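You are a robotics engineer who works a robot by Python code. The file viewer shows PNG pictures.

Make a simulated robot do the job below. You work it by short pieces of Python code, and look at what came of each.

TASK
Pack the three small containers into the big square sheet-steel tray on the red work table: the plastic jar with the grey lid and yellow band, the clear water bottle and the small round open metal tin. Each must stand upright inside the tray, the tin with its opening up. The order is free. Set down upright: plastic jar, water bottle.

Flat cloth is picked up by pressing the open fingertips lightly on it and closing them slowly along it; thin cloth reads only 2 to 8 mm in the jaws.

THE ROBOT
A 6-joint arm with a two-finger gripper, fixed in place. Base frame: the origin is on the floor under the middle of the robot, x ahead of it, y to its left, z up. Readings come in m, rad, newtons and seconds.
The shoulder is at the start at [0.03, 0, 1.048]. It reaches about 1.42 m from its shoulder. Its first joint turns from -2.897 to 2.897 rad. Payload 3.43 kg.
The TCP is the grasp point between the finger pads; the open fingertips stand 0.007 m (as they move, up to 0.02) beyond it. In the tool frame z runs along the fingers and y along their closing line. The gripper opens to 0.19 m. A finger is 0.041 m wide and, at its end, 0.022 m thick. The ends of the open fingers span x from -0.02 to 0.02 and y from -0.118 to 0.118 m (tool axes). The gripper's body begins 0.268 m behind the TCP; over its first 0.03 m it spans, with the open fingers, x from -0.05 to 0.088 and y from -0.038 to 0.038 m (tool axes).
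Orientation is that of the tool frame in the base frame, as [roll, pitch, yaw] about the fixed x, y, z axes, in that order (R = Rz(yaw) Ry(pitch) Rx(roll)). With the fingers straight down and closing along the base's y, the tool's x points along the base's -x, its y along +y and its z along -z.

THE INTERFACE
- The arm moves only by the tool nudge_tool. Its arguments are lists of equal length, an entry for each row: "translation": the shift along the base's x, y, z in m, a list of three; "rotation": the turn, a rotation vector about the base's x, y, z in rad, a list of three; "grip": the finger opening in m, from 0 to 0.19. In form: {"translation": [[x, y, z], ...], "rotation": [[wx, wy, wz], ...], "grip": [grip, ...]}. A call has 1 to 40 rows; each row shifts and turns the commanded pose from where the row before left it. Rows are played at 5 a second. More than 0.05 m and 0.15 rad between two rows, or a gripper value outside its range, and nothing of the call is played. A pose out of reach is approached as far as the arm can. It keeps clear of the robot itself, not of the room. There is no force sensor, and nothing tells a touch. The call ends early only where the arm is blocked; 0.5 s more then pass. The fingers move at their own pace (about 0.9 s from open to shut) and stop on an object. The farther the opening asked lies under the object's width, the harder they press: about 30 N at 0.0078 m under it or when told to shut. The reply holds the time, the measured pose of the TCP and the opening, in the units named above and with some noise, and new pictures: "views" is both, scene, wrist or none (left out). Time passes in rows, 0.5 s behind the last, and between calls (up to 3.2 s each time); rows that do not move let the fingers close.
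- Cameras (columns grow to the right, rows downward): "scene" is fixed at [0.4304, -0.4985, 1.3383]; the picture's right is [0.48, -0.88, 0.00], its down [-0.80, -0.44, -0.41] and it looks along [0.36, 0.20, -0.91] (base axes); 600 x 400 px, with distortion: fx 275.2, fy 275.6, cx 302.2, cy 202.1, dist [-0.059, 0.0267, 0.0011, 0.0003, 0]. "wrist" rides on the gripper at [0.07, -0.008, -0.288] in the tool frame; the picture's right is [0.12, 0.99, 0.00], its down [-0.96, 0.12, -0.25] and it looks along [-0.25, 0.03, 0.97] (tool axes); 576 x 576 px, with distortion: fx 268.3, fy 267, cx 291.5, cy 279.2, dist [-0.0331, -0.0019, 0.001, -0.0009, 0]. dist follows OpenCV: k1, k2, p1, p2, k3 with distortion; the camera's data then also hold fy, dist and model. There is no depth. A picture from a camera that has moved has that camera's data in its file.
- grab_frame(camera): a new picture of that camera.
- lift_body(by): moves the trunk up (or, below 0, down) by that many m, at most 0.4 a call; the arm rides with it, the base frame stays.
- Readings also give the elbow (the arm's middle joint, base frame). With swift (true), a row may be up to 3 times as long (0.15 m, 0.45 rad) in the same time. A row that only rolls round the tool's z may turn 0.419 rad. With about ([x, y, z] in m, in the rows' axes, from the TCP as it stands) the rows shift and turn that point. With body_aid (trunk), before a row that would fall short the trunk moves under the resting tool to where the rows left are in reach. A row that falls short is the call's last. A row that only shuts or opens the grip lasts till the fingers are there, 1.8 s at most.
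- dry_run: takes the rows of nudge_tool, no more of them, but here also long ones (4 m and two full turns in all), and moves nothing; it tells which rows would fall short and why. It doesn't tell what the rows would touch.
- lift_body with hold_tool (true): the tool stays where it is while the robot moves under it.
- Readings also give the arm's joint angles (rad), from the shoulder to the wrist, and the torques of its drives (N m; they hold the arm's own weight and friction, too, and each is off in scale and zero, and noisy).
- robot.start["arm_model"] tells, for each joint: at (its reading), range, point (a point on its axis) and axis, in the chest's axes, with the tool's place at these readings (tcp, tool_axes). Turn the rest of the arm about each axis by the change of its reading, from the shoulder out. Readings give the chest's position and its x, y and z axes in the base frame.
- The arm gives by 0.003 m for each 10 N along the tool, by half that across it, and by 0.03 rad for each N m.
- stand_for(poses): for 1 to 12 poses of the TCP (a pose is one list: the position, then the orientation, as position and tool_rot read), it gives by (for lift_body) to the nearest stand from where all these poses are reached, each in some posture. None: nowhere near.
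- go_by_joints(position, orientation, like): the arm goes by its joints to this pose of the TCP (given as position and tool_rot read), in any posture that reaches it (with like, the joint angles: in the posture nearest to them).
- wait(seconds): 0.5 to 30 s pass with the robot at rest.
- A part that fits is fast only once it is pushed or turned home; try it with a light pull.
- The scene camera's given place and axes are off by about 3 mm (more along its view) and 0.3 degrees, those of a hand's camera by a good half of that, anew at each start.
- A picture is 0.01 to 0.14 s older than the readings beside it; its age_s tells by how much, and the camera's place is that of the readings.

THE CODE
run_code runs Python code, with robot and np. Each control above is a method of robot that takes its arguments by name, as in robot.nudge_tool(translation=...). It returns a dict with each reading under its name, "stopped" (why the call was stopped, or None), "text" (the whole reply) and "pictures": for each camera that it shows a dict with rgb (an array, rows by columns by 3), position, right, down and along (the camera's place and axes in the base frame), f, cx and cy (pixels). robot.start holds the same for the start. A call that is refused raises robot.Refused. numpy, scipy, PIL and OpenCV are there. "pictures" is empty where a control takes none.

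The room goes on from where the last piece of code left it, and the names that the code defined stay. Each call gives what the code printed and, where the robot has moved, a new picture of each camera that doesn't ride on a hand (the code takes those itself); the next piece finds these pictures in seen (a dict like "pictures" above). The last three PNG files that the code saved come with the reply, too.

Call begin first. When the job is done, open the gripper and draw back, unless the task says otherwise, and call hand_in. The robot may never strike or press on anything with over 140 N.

Request:
begin()

```text
The code runs in /workdir/runs/start0.
clock: 0.0
position: [0.7368, 0.0307, 0.7397]
tool_rot: [3.14, 0.0, 3.141]
width: 0.1901
joint angles: [-0.044, 0.689, 0.0, 1.759, 0.002, 0.693, 0.042]
joint torques: [-2.49, -43.16, 1.08, -12.59, 0.29, 0.24, 0.18]
elbow: [0.4259, 0.0173, 1.4572]
trunk travel left (down, up): [-0.025, 0.415]
chest position: [0.0012, 0.0006, 1.0462]
chest axes: [[1.0, -0.0002, -0.001], [0.0002, 1.0, 0.0], [0.001, 0.0, 1.0]]
at 0 s; pictures: scene
```

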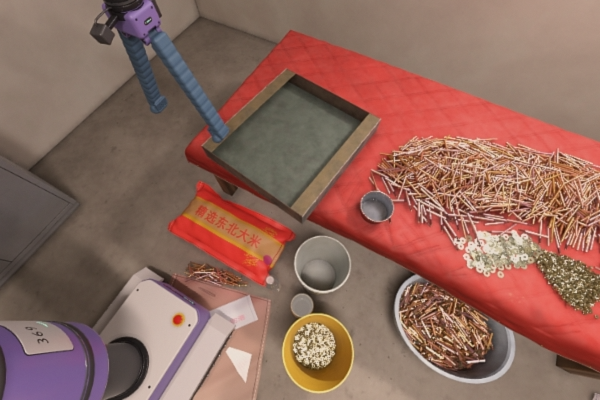

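```python
import numpy as np, cv2
from PIL import Image
s=robot.start
for k,v in s.items():
    if k!='pictures': print(k, v)
print({k:{kk:vv for kk,vv in v.items() if kk!='rgb'} for k,v in s['pictures'].items()})
im=s['pictures']['scene']['rgb']
Image.fromarray(im).resize((1800,1200),Image.LANCZOS).save('a.png')
r=robot.grab_frame(camera='wrist')
print(r['text'])
Image.fromarray(r['pictures']['wrist']['rgb']).resize((1152,1152),Image.LANCZOS).save('b.png')
print({kk:vv for kk,vv in r['pictures']['wrist'].items() if kk!='rgb'})
```

```text
stopped None
text clock: 0.0
position: [0.7368, 0.0307, 0.7397]
tool_rot: [3.14, 0.0, 3.141]
width: 0.1901
joint angles: [-0.044, 0.689, 0.0, 1.759, 0.002, 0.693, 0.042]
joint torques: [-2.49, -43.16, 1.08, -12.59, 0.29, 0.24, 0.18]
elbow: [0.4259, 0.0173, 1.4572]
trunk travel left (down, up): [-0.025, 0.415]
chest position: [0.0012, 0.0006, 1.0462]
chest axes: [[1.0, -0.0002, -0.001], [0.0002, 1.0, 0.0], [0.001, 0.0, 1.0]]
clock 0.0
position [0.7368, 0.0307, 0.7397]
tool_rot [3.14, 0.0, 3.141]
width 0.1901
joint angles [-0.044, 0.689, 0.0, 1.759, 0.002, 0.693, 0.042]
joint torques [-2.49, -43.16, 1.08, -12.59, 0.29, 0.24, 0.18]
elbow [0.4259, 0.0173, 1.4572]
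trunk travel left (down, up) [-0.025, 0.415]
chest position [0.0012, 0.0006, 1.0462]
chest axes [[1.0, -0.0002, -0.001], [0.0002, 1.0, 0.0], [0.001, 0.0, 1.0]]
arm_model {'at': [-0.04294, 0.68923, 0.0, 1.75929, 0.0014, 0.69255, 0.04119], 'range': [[-2.86234, 2.86234], [-1.46608, 2.05949], [0.0, 0.0], [0.03491, 2.56563], [-2.86234, 2.86234], [-2.00713, 2.00713], [-3.00197, 3.00197]], 'point': [[0.0292, 0.0, -0.1765], [0.029, 0.0, 0.0015], [0.1375, 0.0046, 0.1336], [0.4254, 0.017, 0.4132], [0.5479, 0.0223, 0.3362], [0.7348, 0.0303, 0.1114], [0.7349, 0.0303, 0.0414]], 'axis': [[0.001, 0.0, -1.0], [-0.0429, 0.9991, 0.0], [0.0, 0.0, 0.0], [-0.0429, 0.9991, 0.0], [0.639, 0.0274, -0.7687], [-0.0418, 0.9991, 0.0009], [0.0014, 0.001, -1.0]], 'slides': [False, False, False, False, False, False, False], 'tcp': [0.7354, 0.0307, -0.3036], 'tool_axes': [[-1.0, -0.0006, -0.0014], [-0.0006, 1.0, 0.001], [0.0014, 0.001, -1.0]]}
{'scene': {'position': array([ 0.4304, -0.4985,  1.3383]), 'right': array([ 0.4812, -0.8766,  0.    ]), 'down': array([-0.798 , -0.4381, -0.4138]), 'along': array([ 0.3628,  0.1991, -0.9104]), 'f': 275.2, 'cx': 302.2, 'cy': 202.1, 'fy': 275.6, 'dist': array([-0.059 ,  0.0267,  0.0011,  0.0003,  0.    ]), 'model': 'radial', 'age_s': 0.115}, 'wrist': {'position': array([0.6667, 0.0206, 1.0277]), 'right': array([-0.12  ,  0.9927,  0.0016]), 'down': array([0.9622, 0.1159, 0.2466]), 'along': array([ 0.2446,  0.0312, -0.9691]), 'f': 268.3, 'cx': 291.5, 'cy': 279.2, 'fy': 267.0, 'dist': array([-0.0331, -0.0019,  0.001 , -0.0009,  0.    ]), 'model': 'radial', 'age_s': 0.024}}
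taken
{'position': array([0.6667, 0.0206, 1.0277]), 'right': array([-0.12  ,  0.9927,  0.0016]), 'down': array([0.9622, 0.1159, 0.2466]), 'along': array([ 0.2446,  0.0312, -0.9691]), 'f': 268.3, 'cx': 291.5, 'cy': 279.2, 'fy': 267.0, 'dist': array([-0.0331, -0.0019,  0.001 , -0.0009,  0.    ]), 'model': 'radial', 'age_s': 0.024}
at 0 s; pictures: a.png, b.png
```

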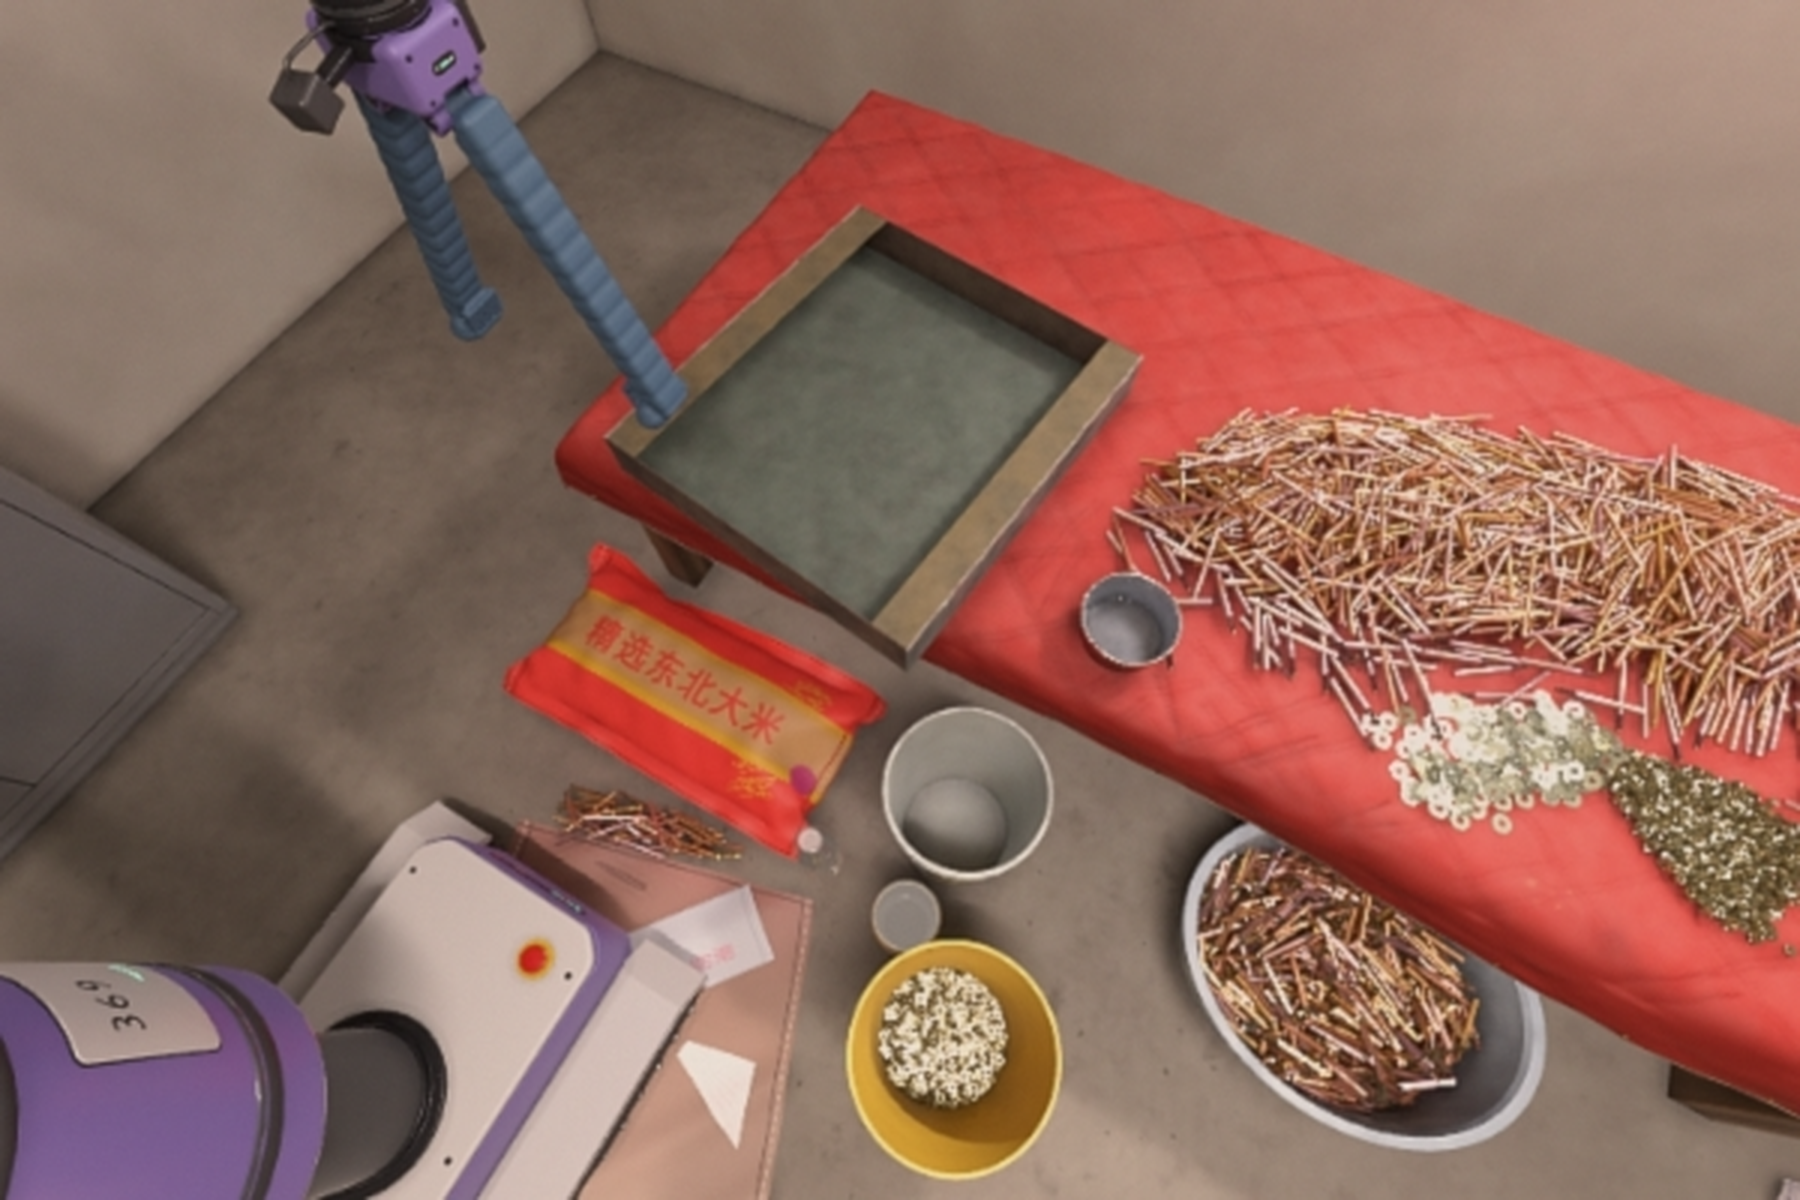

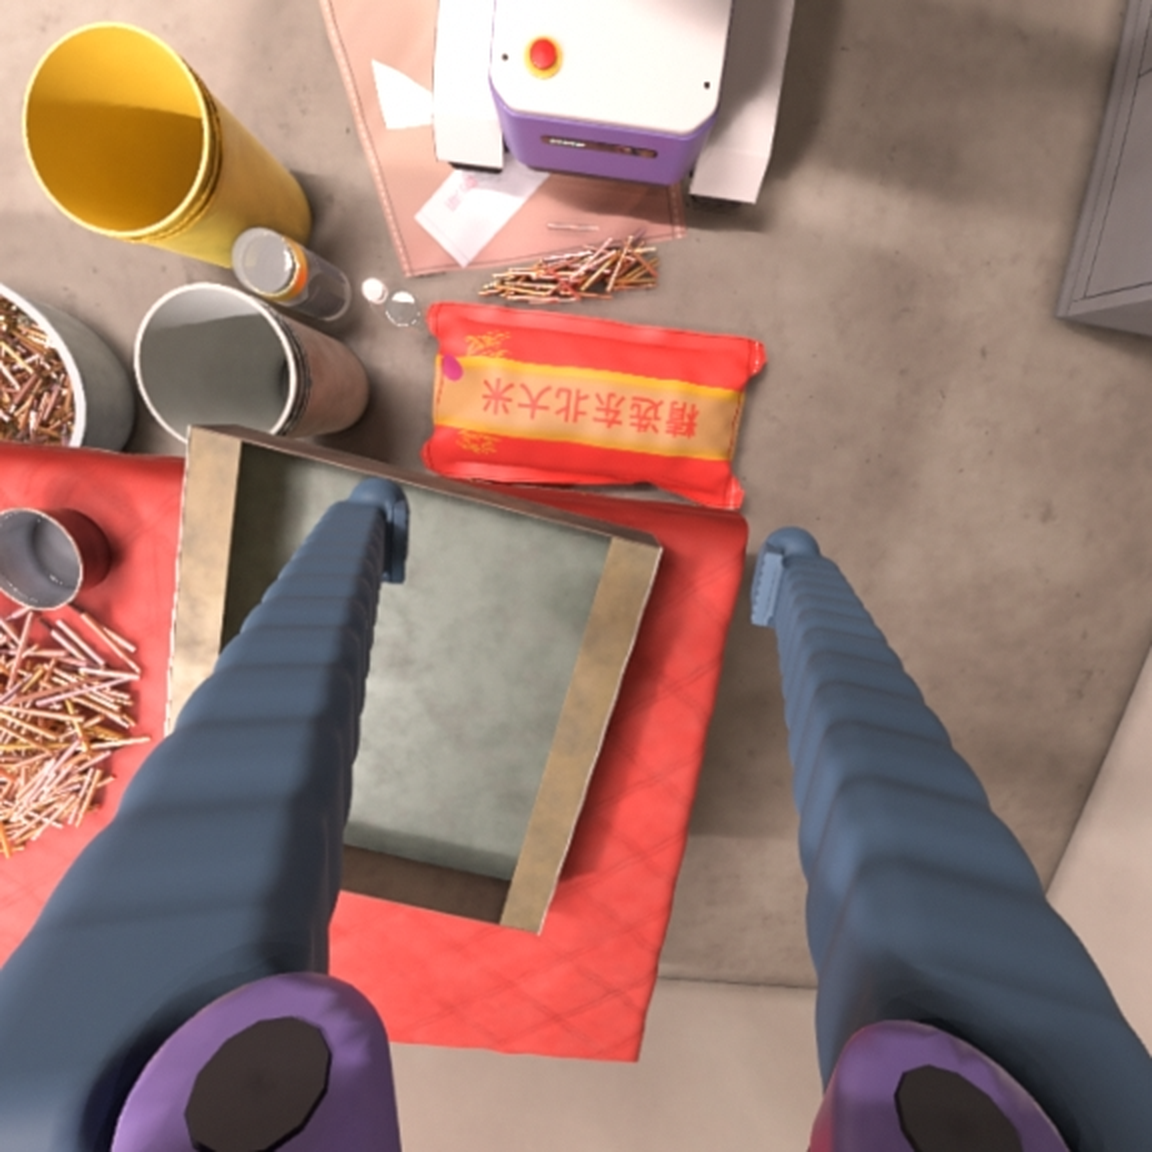

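```python
from scipy.spatial.transform import Rotation as Rot
def K(c): return np.array([[c['f'],0,c['cx']],[0,c.get('fy',c['f']),c['cy']],[0,0,1.]])
def RM(c): return np.array([c['right'],c['down'],c['along']],float)
def ray(c,u,v):
    p=cv2.undistortPointsIter(np.array([[[u,v]]],float),K(c),np.array(c['dist'],float),None,None,(3,100,1e-9))[0,0]
    d=RM(c).T@np.array([p[0],p[1],1]); return np.array(c['position'],float),d/np.linalg.norm(d)
def onz(c,u,v,z):
    o,d=ray(c,u,v); return o+d*(z-o[2])/d[2]
def tri(*obs):
    A=np.zeros((3,3));b=np.zeros(3);rs=[]
    for c,u,v in obs:
        o,d=ray(c,u,v);M=np.eye(3)-np.outer(d,d);A+=M;b+=M@o;rs.append((o,M))
    p=np.linalg.solve(A,b); return p.round(4),[round(float(np.linalg.norm(M@(p-o))),4) for o,M in rs]
def proj(c,P):
    P=np.atleast_2d(np.array(P,float)); q=(P-c['position'])@RM(c).T
    return cv2.projectPoints(q,np.zeros(3),np.zeros(3),K(c),np.array(c['dist'],float))[0][:,0]
def crop(c,x0,y0,x1,y1,sc,name,grid=10):
    im=Image.fromarray(c['rgb']).crop((x0,y0,x1,y1)).resize(((x1-x0)*sc,(y1-y0)*sc),Image.BICUBIC)
    a=np.array(im)
    if grid:
        for x in range((x0//grid+1)*grid,x1,grid):
            X=int((x-x0+.5)*sc); cv2.line(a,(X,0),(X,8),(0,255,0),1); cv2.putText(a,str(x),(X-12,20),0,0.35,(0,255,0),1)
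        for y in range((y0//grid+1)*grid,y1,grid):
            Y=int((y-y0+.5)*sc); cv2.line(a,(0,Y),(8,Y),(0,255,0),1); cv2.putText(a,str(y),(10,Y+4),0,0.35,(0,255,0),1)
    Image.fromarray(a).save(name); return a
S0=s['pictures']['scene'];W0=r['pictures']['wrist']
def t(a,b): return tri((S0,(a[0]+.5)/3-.5,(a[1]+.5)/3-.5),(W0,(b[0]+.5)/2-.5,(b[1]+.5)/2-.5))
for n,a,b in [('tray NL',(608,440),(661,548)),('tray FL',(862,206),(540,934)),('tray NR',(905,668),(190,427)),('jar',(905,912),(265,262)),('cap',(810,838),(374,290)),('tin',(1131,618),(32,558)),('ybucket',(954,1058),(118,130)),('wbucket',(968,793),(216,365)),('table FL',(873,90),(638,1060)),('estop',(534,958),(543,52))]:
    print(n,t(a,b))
crop(S0,250,225,370,345,9,'a.png');crop(W0,90,90,250,200,7,'b.png')
```

```text
tray NL (array([0.7777, 0.111 , 0.5141]), [0.0017, 0.0017])
tray FL (array([1.2787, 0.042 , 0.5137]), [0.0016, 0.0016])
tray NR (array([ 0.7055, -0.35  ,  0.5067]), [0.0074, 0.0074])
jar (array([ 0.4974, -0.4552,  0.2016]), [0.003, 0.003])
cap (array([ 0.5186, -0.2976,  0.2024]), [0.0028, 0.0028])
tin (array([ 0.8698, -0.539 ,  0.5007]), [0.0023, 0.0023])
ybucket (array([ 0.3821, -0.5822,  0.3018]), [0.0022, 0.0022])
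wbucket (array([ 0.6508, -0.46  ,  0.3073]), [0.0041, 0.0041])
table FL (array([1.6247, 0.2257, 0.4299]), [0.0033, 0.0033])
estop (array([ 0.2248, -0.0832,  0.2517]), [0.0029, 0.0029])
at 0 s; pictures: a.png, b.png
```

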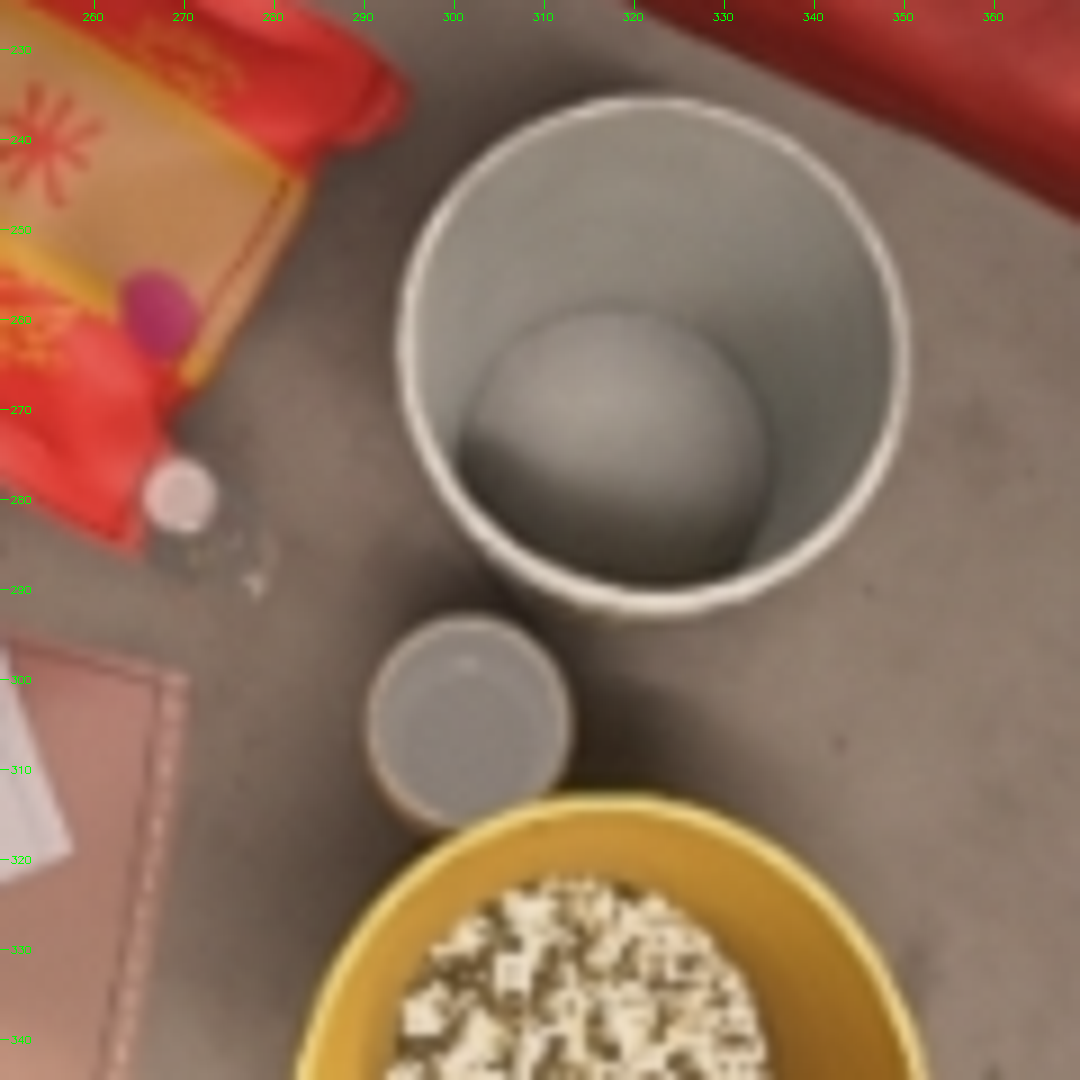

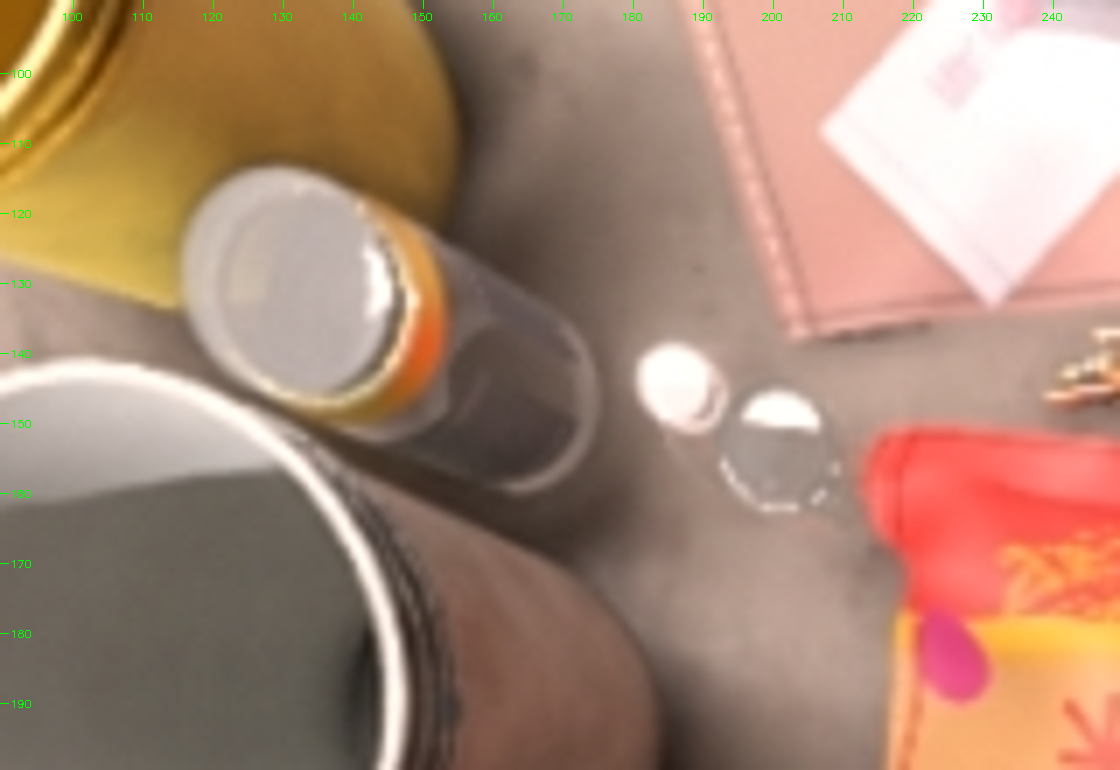

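```python
st={'p':np.array(s['position']),'R':Rot.from_euler('xyz',s['tool_rot']),'g':0.19,'last':s}
def Rdown(yaw_deg=0):  # fingers down, turned about base z from the start orientation
    return Rot.from_euler('z',yaw_deg,degrees=True)*Rot.from_matrix(np.diag([-1.,1,-1]))
def upd(r):
    st['p']=np.array(r['position']);st['R']=Rot.from_euler('xyz',r['tool_rot']);st['last']=r
def rows(p,R=None,g=None,step=0.03,rstep=0.1,ease=True,p0=None,R0=None):
    p0=st['p'] if p0 is None else p0; R0=st['R'] if R0 is None else R0
    d=np.array(p,float)-p0; w=np.zeros(3) if R is None else (R*R0.inv()).as_rotvec()
    n=max(1,int(np.ceil(max(np.linalg.norm(d)/step,np.linalg.norm(w)/rstep))))
    wt=np.ones(n)
    if ease and n>=2: wt=np.r_[0.25,0.6,np.ones(n-1),0.6,0.25]
    wt=wt/wt.sum()
    g=st['g'] if g is None else g
    return [(d*x).tolist() for x in wt],[(w*x).tolist() for x in wt],[g]*len(wt)
def show(r):
    print('t',r['clock'],'p',r['position'],'rot',r['tool_rot'],'w',r['width'],'stopped',r['stopped'],'\n  q',r['joint angles'],'tq',r['joint torques'],'elbow',r['elbow'])
def move(p,R=None,g=None,step=0.03,rstep=0.1,views='none',quiet=False):
    T,W,G=rows(p,R,g,step,rstep)
    st['g']=G[0]
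    for i in range(0,len(T),40):
        kw={} if views=='none' or i+40<len(T) else {'views':views}
        r=robot.nudge_tool(translation=T[i:i+40],rotation=W[i:i+40],grip=G[i:i+40],**kw); upd(r)
        if r['stopped']: print('STOPPED',r['text']); raise RuntimeError('stopped')
    if not quiet: show(r)
    return r
def grip(g,n=1):
    st['g']=g
    r=robot.nudge_tool(translation=[[0,0,0]]*n,rotation=[[0,0,0]]*n,grip=[g]*n); upd(r); show(r); return r
def dry(pts):
    p0=st['p'];R0=st['R'];T=[];W=[]
    for p,R in pts:
        T.append((np.array(p)-p0).tolist());W.append((R*R0.inv()).as_rotvec().tolist());p0=np.array(p);R0=R
    r=robot.dry_run(translation=T,rotation=W,grip=[st['g']]*len(T)); print(r['text'])
def wpic(name=None,sc=2):
    c=robot.grab_frame(camera='wrist')['pictures']['wrist']
    if name: Image.fromarray(c['rgb']).resize((576*sc,576*sc),Image.BICUBIC).save(name)
    return c
def spic(name=None,sc=2):
    c=robot.grab_frame(camera='scene')['pictures']['scene']
    if name: Image.fromarray(c['rgb']).resize((600*sc,400*sc),Image.BICUBIC).save(name)
    return c
dry([([0.85,-0.25,0.72],Rdown(0)),([0.87,-0.54,0.68],Rdown(0)),([0.87,-0.54,0.47],Rdown(0))])
dry([([0.55,-0.25,0.65],Rdown(0)),([0.52,-0.30,0.15],Rdown(0)),([0.5,-0.455,0.15],Rdown(-45))])
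move([0.90,-0.15,0.72],Rdown(0))
W1=wpic('a.png')
move([0.88,-0.50,0.70],Rdown(0))
W2=wpic('b.png')
```

```text
would fall short: row 3 (row 3: the arm is stretched; short by 0.051 m and 0.0 rad; no clear posture reaches the last pose from here; it does with the tool turned by [0.0, -0.262, 0.0] rad about the base axes; with body_aid the robot looks for a place from which the rows are in reach)
every row is in reach
t 3.5 p [0.8984, -0.1488, 0.7237] rot [-3.141, 0.0, 3.141] w 0.1901 stopped None 
  q [0.171, 0.967, 0.0, 1.175, 0.002, 1.0, -0.173] tq [-2.27, -51.33, 0.3, -15.52, 0.23, 0.18, 0.17] elbow [0.5174, -0.0818, 1.335]
t 7.0 p [0.8805, -0.502, 0.699] rot [3.138, -0.002, 3.141] w 0.1901 stopped None 
  q [0.534, 1.278, 0.0, 0.52, 0.002, 1.346, -0.536] tq [-2.17, -60.43, 1.14, -17.24, 0.17, 0.02, 0.33] elbow [0.5096, -0.286, 1.169]
at 7 s; pictures: scene, a.png, b.png
```

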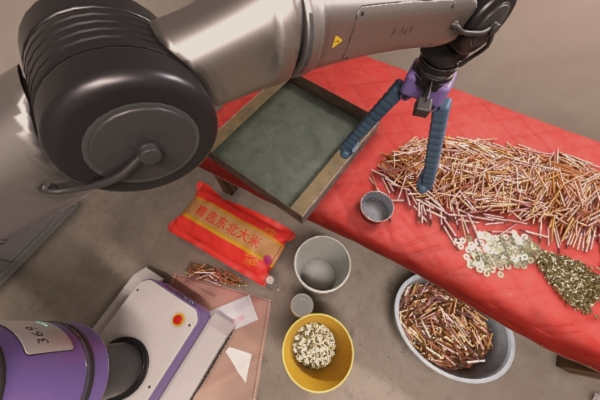

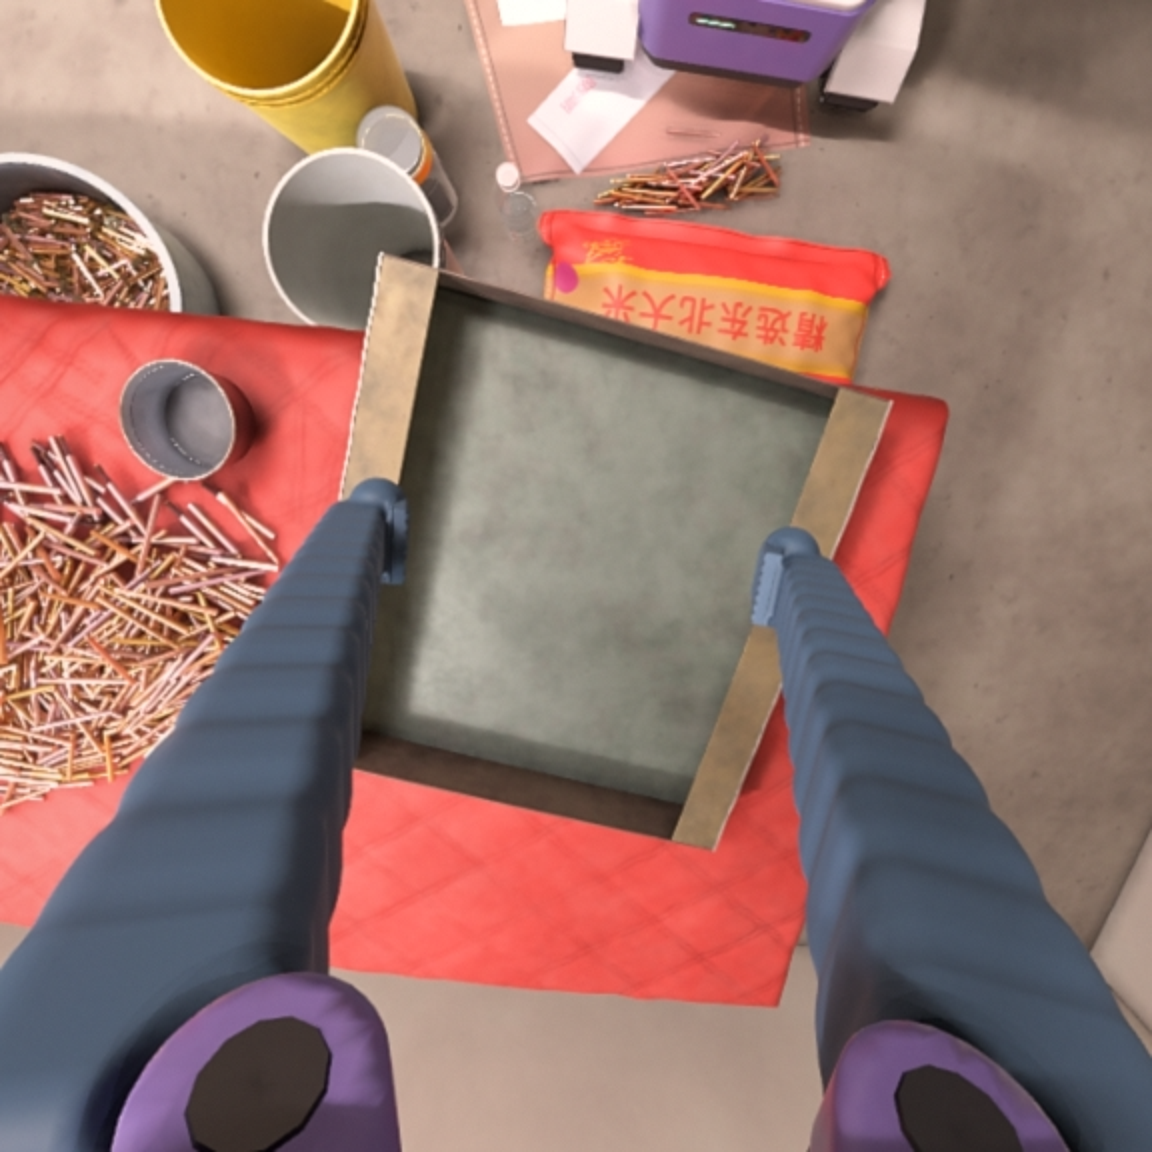

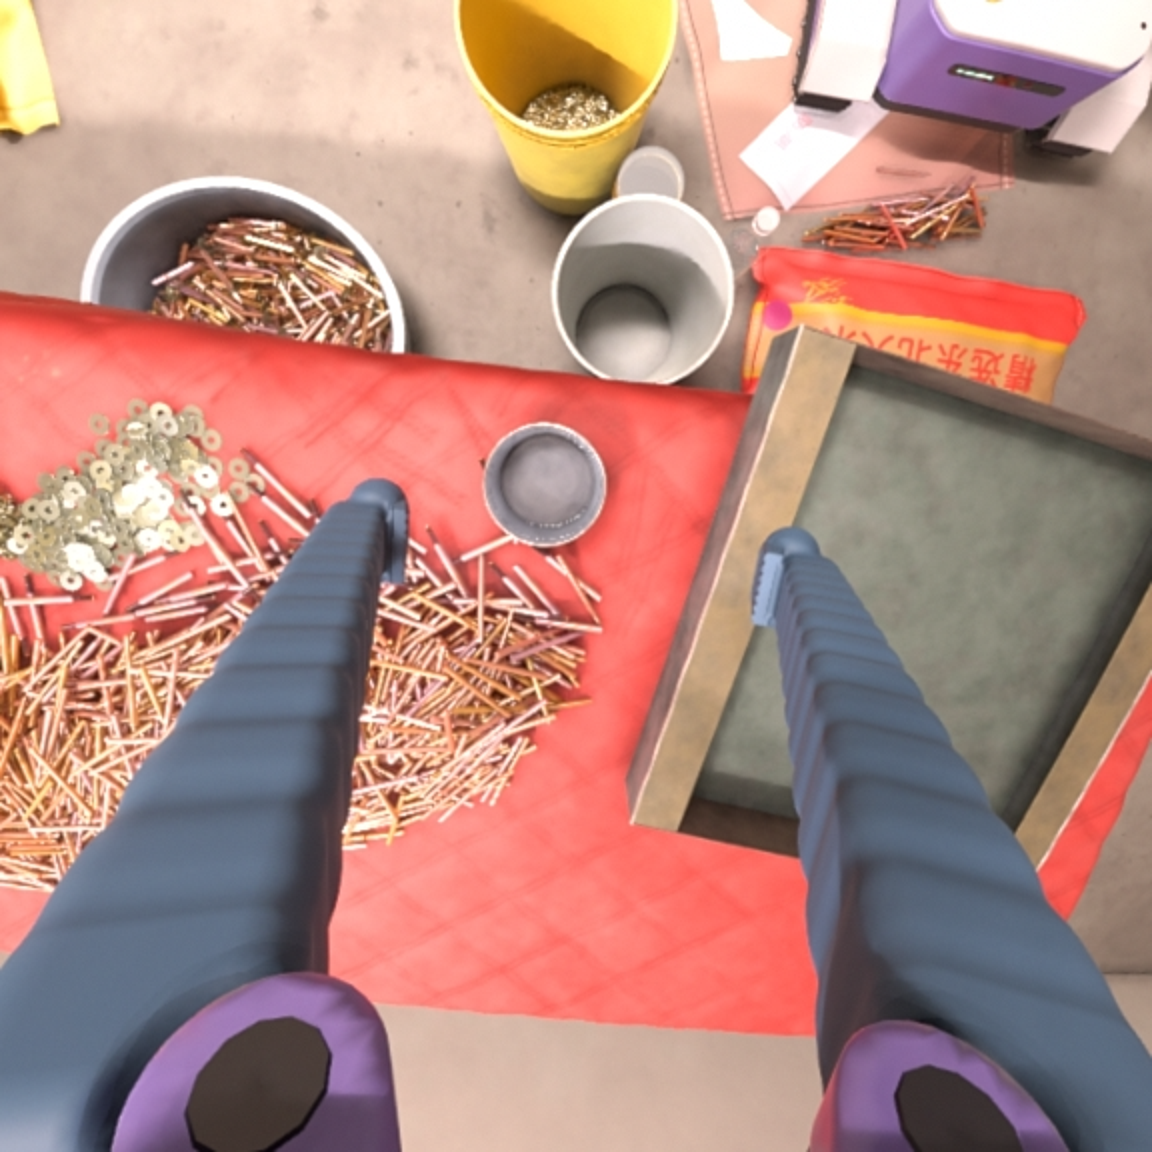

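```python
def h(c,u,v,sc=2): return (c,(u+.5)/sc-.5,(v+.5)/sc-.5)
print('NL',tri(h(W0,661,548),h(W1,892,402),h(S0,608,440,3)))
print('FL',tri(h(W0,540,934),h(W1,715,849),h(S0,862,206,3)))
print('NR',tri(h(W0,190,427),h(W1,381,254),h(W2,802,325)))
print('FR',tri(h(W2,631,823),h(S0,1143,357,3)))
print('NRin',tri(h(W0,242,439),h(W1,438,268),h(W2,857,345)))
print('cap',tri(h(W0,372,288),h(W1,507,174),h(W2,767,219)))
print('mat corner',tri(h(W0,408,276),h(W2,727,219),(S0,270.3,299.5)))
print('paper corner',tri(h(W0,464,267),h(W1,578,172),h(W2,786,210)))
print('table FL',tri(h(W0,638,1060),h(W1,778,1005),h(S0,873,90,3)))
crop(W1,50,165,145,255,10,'a.png');crop(W2,225,195,320,290,10,'b.png');crop(S0,345,180,405,235,16,'c.png')
```

```text
NL (array([0.7755, 0.1094, 0.5198]), [0.0012, 0.0021, 0.0032])
FL (array([1.2726, 0.0413, 0.5165]), [0.0003, 0.0043, 0.0042])
NR (array([ 0.7103, -0.3426,  0.5223]), [0.0012, 0.0009, 0.0003])
FR (array([ 1.1836, -0.4177,  0.5448]), [0.0014, 0.0014])
NRin (array([ 0.7171, -0.294 ,  0.5219]), [0.0008, 0.0023, 0.0019])
cap (array([ 0.5142, -0.2995,  0.2021]), [0.0005, 0.0008, 0.0012])
mat corner (array([ 0.4547, -0.3136,  0.0127]), [0.0037, 0.0016, 0.0048])
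paper corner (array([ 0.4235, -0.217 ,  0.0071]), [0.002, 0.0025, 0.0008])
table FL (array([1.6195, 0.2247, 0.4309]), [0.0015, 0.0044, 0.0054])
at 7 s; pictures: a.png, b.png, c.png
```

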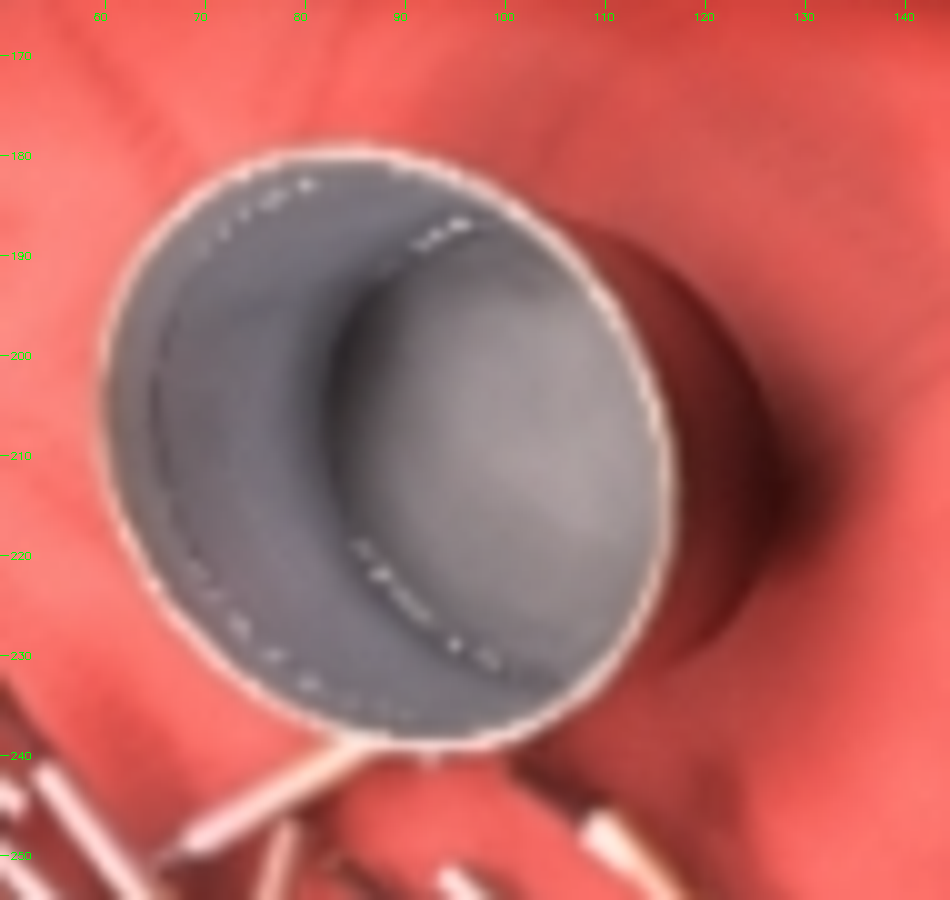

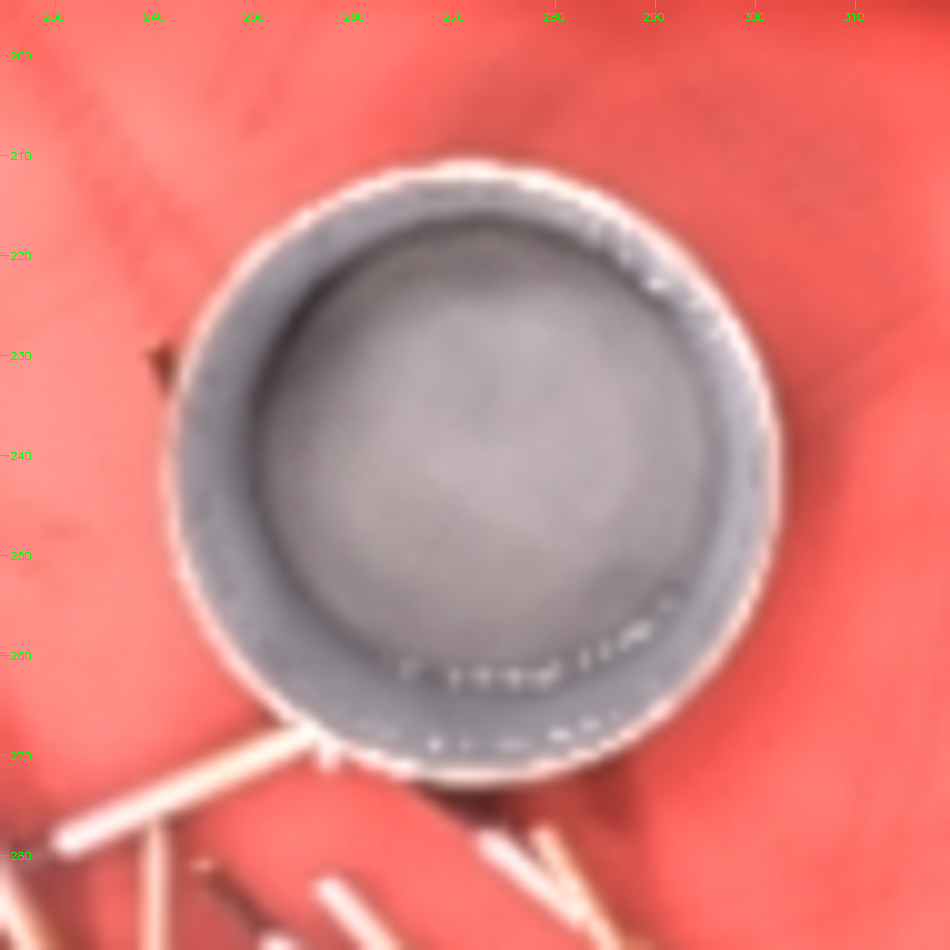

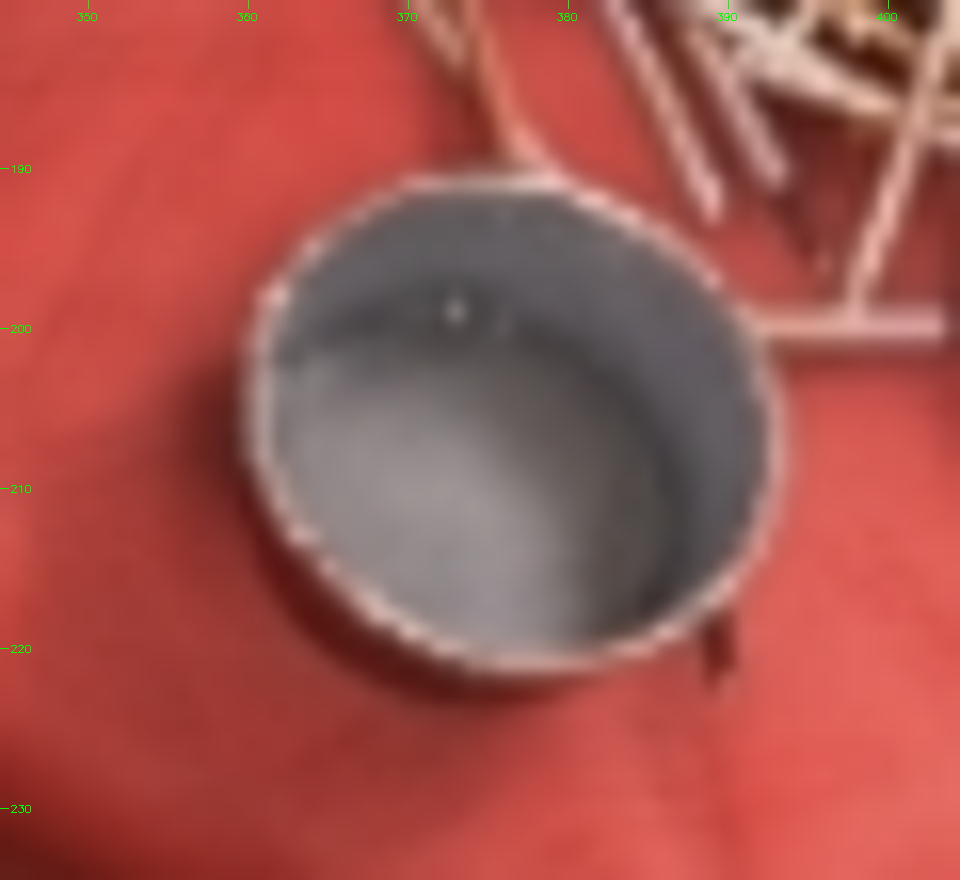

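```python
from scipy.optimize import least_squares
def cp(x0,y0,sc,pts): return [(x0+(u+.5)/sc-.5,y0+(v+.5)/sc-.5) for u,v in pts]
def fitcirc(obs,x0):
    def f(x):
        out=[]
        for c,pts in obs:
            for u,v in pts:
                p=onz(c,u,v,x[2]); out.append(np.hypot(p[0]-x[0],p[1]-x[1])-x[3])
        return out
    r=least_squares(f,x0); return r.x.round(4),np.std(r.fun).round(4)
o1=(W1,cp(50,165,10,[(340,152),(200,207),(104,390),(155,585),(300,715),(430,746),(600,683),(668,490),(610,305),(510,207)]))
o2=(W2,cp(225,195,10,[(470,170),(260,250),(173,470),(240,670),(470,777),(680,690),(775,470),(700,275)]))
o3=(S0,cp(345,180,16,[(480,182),(315,245),(257,400),(300,535),(410,630),(530,663),(720,598),(778,440),(700,270)]))
print(fitcirc([o1,o2],[.87,-.54,.5,.05]),fitcirc([o1,o2,o3],[.87,-.54,.5,.05]),fitcirc([o3,o2],[.87,-.54,.5,.05]))
a=cp(50,165,10,[(190,842)])[0];b=cp(225,195,10,[(62,842)])[0];c=cp(345,180,16,[(940,325)])[0]
print('rod',tri((W1,*a),(W2,*b)),tri((W1,*a),(W2,*b),(S0,*c)))
ob1=(W1,cp(50,165,10,[(600,232),(700,295),(765,400),(775,520),(740,610),(680,660)]))
for z in (0.42,0.43,0.44,0.45):
    print(z,[round(float(np.hypot(*(onz(W1,u,v,z)[:2]-[0.867,-0.539]))),4) for u,v in ob1[1]])
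# tray floor
print('floor far-left', [onz(W1,*h(W1,684,805)[1:],z).round(3) for z in (.43,.44,.45)])
crop(W1,160,110,460,440,3,'a.png',20)
crop(W2,300,150,576,440,4,'b.png',20)
```

```text
(array([ 0.8685, -0.5391,  0.5003,  0.0547]), np.float64(0.0005)) (array([ 0.8694, -0.5385,  0.503 ,  0.0545]), np.float64(0.0015)) (array([ 0.8678, -0.5389,  0.5104,  0.0539]), np.float64(0.0005))
rod (array([ 0.9561, -0.6161,  0.4603]), [0.0002, 0.0002]) (array([ 0.9563, -0.6151,  0.4634]), [0.0016, 0.0009, 0.002])
0.42 [0.0462, 0.0359, 0.0282, 0.0289, 0.0369, 0.0448]
0.43 [0.045, 0.0383, 0.0338, 0.0341, 0.0393, 0.0445]
0.44 [0.0449, 0.0416, 0.0395, 0.0396, 0.0425, 0.0452]
0.45 [0.0456, 0.0454, 0.0453, 0.0453, 0.0464, 0.0467]
floor far-left [array([1.281, 0.025, 0.43 ]), array([1.273, 0.021, 0.44 ]), array([1.265, 0.018, 0.45 ])]
at 7 s; pictures: a.png, b.png
```

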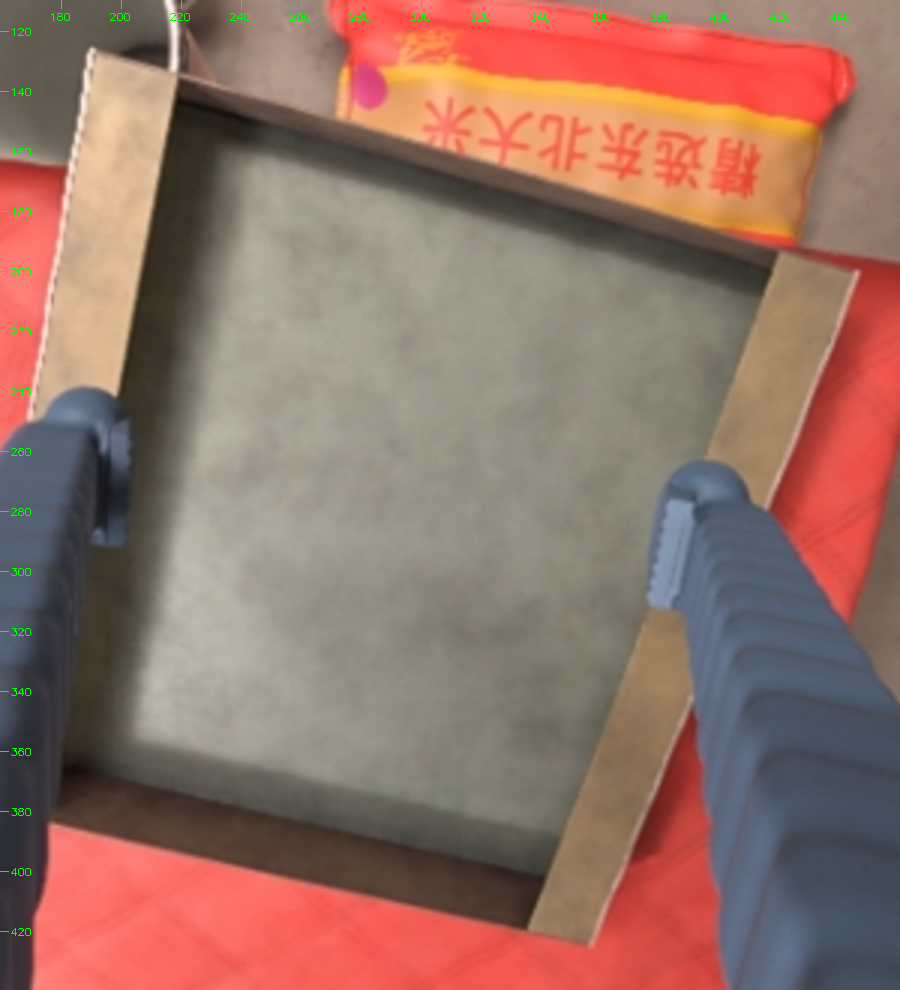

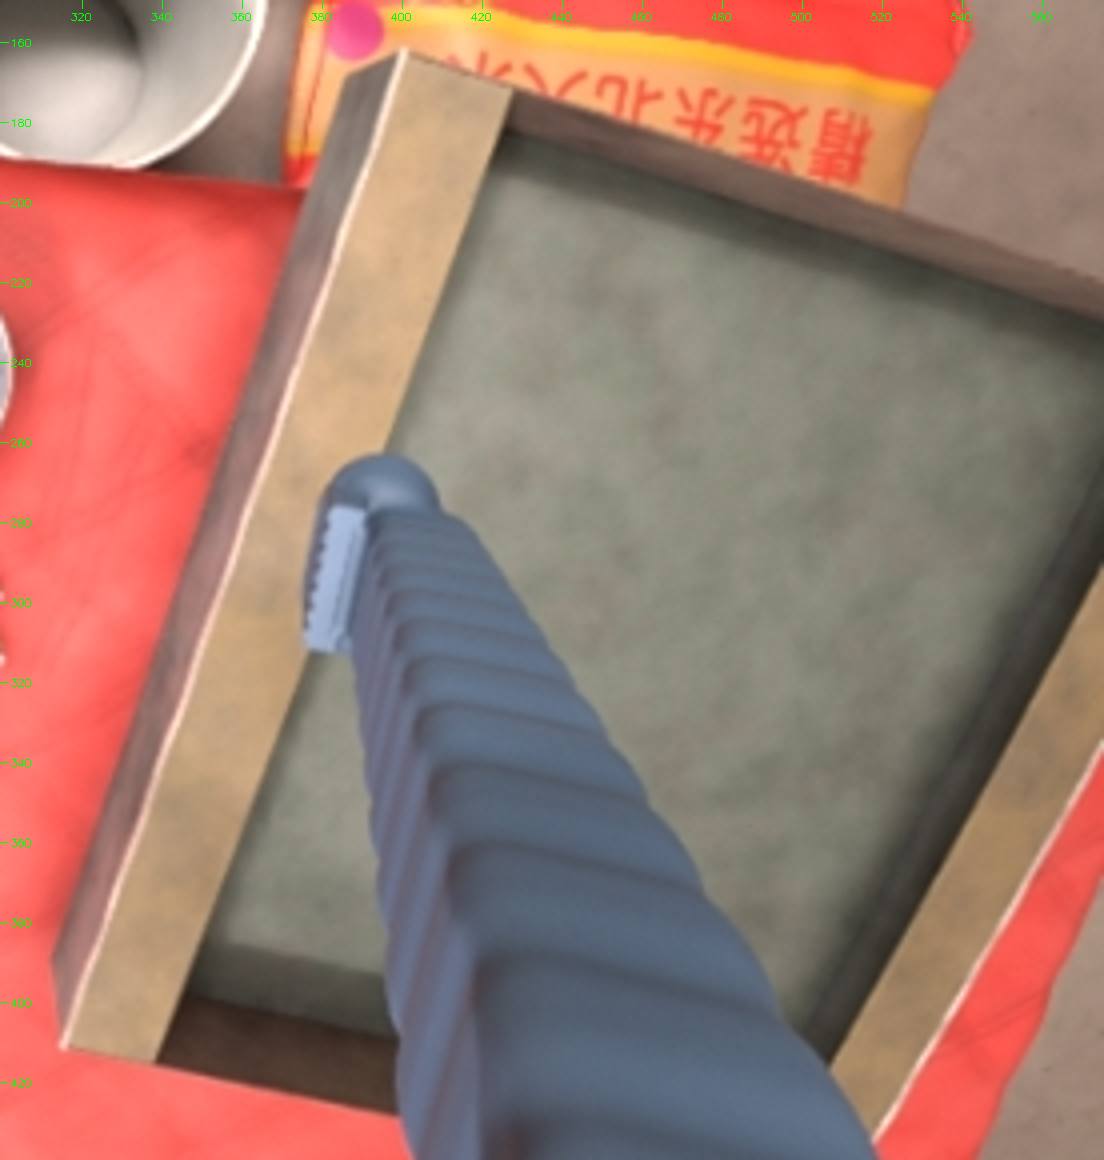

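```python
def zon(c,u,v,xy):
    o,d=ray(c,u,v); t=(np.array(xy)-o[:2])@d[:2]/(d[:2]@d[:2]); p=o+t*d; return p.round(4), round(float(np.linalg.norm(p[:2]-xy)),4)
nrt,nrb,frt,frb,fit_,fib=cp(300,150,4,[(403,50),(345,78),(63,1047),(53,965),(155,1062),(188,993)])
for top,bot in ((nrt,nrb),(frt,frb)):
    p=onz(W2,*top,0.521); print(p,zon(W2,*bot,p[:2]))
# far wall: top line vs floor line
def wall(c,tops,bots,zt=0.521):
    A,B=[onz(c,*p,zt) for p in tops]; n=np.cross(B-A,[0,0,1]); n/=np.linalg.norm(n)
    for p in bots:
        o,d=ray(c,*p); print('  ',(o+d*((A-o)@n)/(d@n)).round(4))
wall(W1,cp(160,110,3,[(52,824),(528,930)]),cp(160,110,3,[(70,765),(545,876)]))
wall(W2,cp(300,150,4,[(155,1062),(398,1113)]),cp(300,150,4,[(188,993),(393,1038)]))
wall(W2,cp(300,150,4,[(514,88),(1100,280)]),cp(300,150,4,[(503,130),(1100,322)]))
for n,p in [('NRi',(178,72)),('NLi',(778,252)),('FLi',(528,930))]: print(n,onz(W1,*cp(160,110,3,[p])[0],0.521).round(3))
print('FRi',onz(W2,*fit_,0.521).round(3))
print('table edge',[onz(W1,*h(W1,u,v)[1:],0.445).round(3) for u,v in [(10,296),(355,330),(880,388),(945,402)]])
def Rlean(yaw,lean): # lean>0: fingers point outward along the heading yaw
    return Rot.from_euler('z',yaw,degrees=True)*Rot.from_euler('y',-lean,degrees=True)*Rdown(0)
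for ln in (10,15,20):
    print(ln,Rlean(-32,ln).as_matrix()[:,2]); dry([([0.868,-0.539,0.62],Rlean(-32.7,ln)),([0.868,-0.539,0.47],Rlean(-32.7,ln))])
```

```text
[ 0.70964998 -0.34304787  0.521     ] (array([ 0.7104, -0.3426,  0.4513]), 0.0008)
[ 1.20235593 -0.41337257  0.521     ] (array([ 1.2023, -0.4133,  0.4551]), 0.0001)
   [ 1.2063 -0.3712  0.4514]
   [1.2598 0.0153 0.4551]
   [ 1.2108 -0.3333  0.4573]
   [ 1.2287 -0.2069  0.4577]
   [ 0.7227 -0.2601  0.4467]
   [0.7704 0.0798 0.4473]
NRi [ 0.715 -0.295  0.521]
NLi [0.769 0.06  0.521]
FLi [ 1.256 -0.01   0.521]
FRi [ 1.206 -0.364  0.521]
table edge [array([ 0.764, -0.753,  0.445]), array([ 0.763, -0.395,  0.445]), array([0.754, 0.137, 0.445]), array([0.758, 0.208, 0.445])]
10 [ 0.14726201 -0.09201951 -0.98480775]
every row is in reach
15 [ 0.219491   -0.1371532  -0.96592583]
every row is in reach
20 [ 0.29004953 -0.18124306 -0.93969262]
every row is in reach
at 7 s; pictures: scene
```

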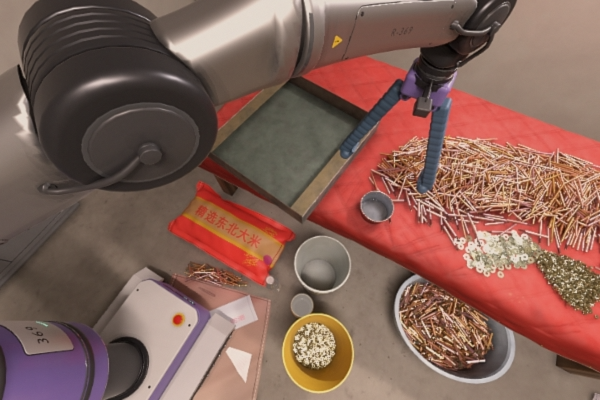

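```python
Rt=Rlean(-25,13)
tin=np.array([0.868,-0.539,0.481])
dry([(tin+[0,0,0.09],Rt),(tin,Rt),(tin+[0,0,0.14],Rt),([1.06,-0.235,0.62],Rlean(-13,13)),([1.06,-0.235,0.48],Rlean(-13,13))])
move(tin+[0,0,0.075],Rt,g=0.15)
W3=wpic()
def overlay(c,name,circs=(),pts=(),box=None,sc=3):
    box=box or (0,0,c['rgb'].shape[1],c['rgb'].shape[0])
    a=crop(c,*box,sc,name,20)
    def px(P): return ((proj(c,P)-np.array(box[:2])+.5)*sc-.5)
    for x,y,z,rr in circs:
        th=np.linspace(0,2*np.pi,40); P=np.c_[x+rr*np.cos(th),y+rr*np.sin(th),np.full(40,z)]
        for q in px(P): cv2.circle(a,tuple(int(round(k)) for k in q),1,(0,255,255),-1)
    for P in pts:
        q=px(P)[0]; cv2.drawMarker(a,tuple(int(round(k)) for k in q),(0,255,0),0,10)
    Image.fromarray(a).save(name)
overlay(W3,'a.png',[(0.8685,-0.539,0.501,0.0547),(0.8685,-0.539,0.45,0.046)],[st['p']],(140,160,440,400),4)
```

```text
every row is in reach
t 8.9 p [0.8686, -0.5377, 0.556] rot [-3.141, 0.224, 2.71] w 0.1501 stopped None 
  q [0.585, 1.206, 0.0, 1.075, 0.056, 0.639, -0.194] tq [-2.4, -57.04, 0.3, -15.32, 0.27, -0.25, 0.25] elbow [0.4883, -0.3035, 1.2102]
at 9 s; pictures: scene, a.png
```

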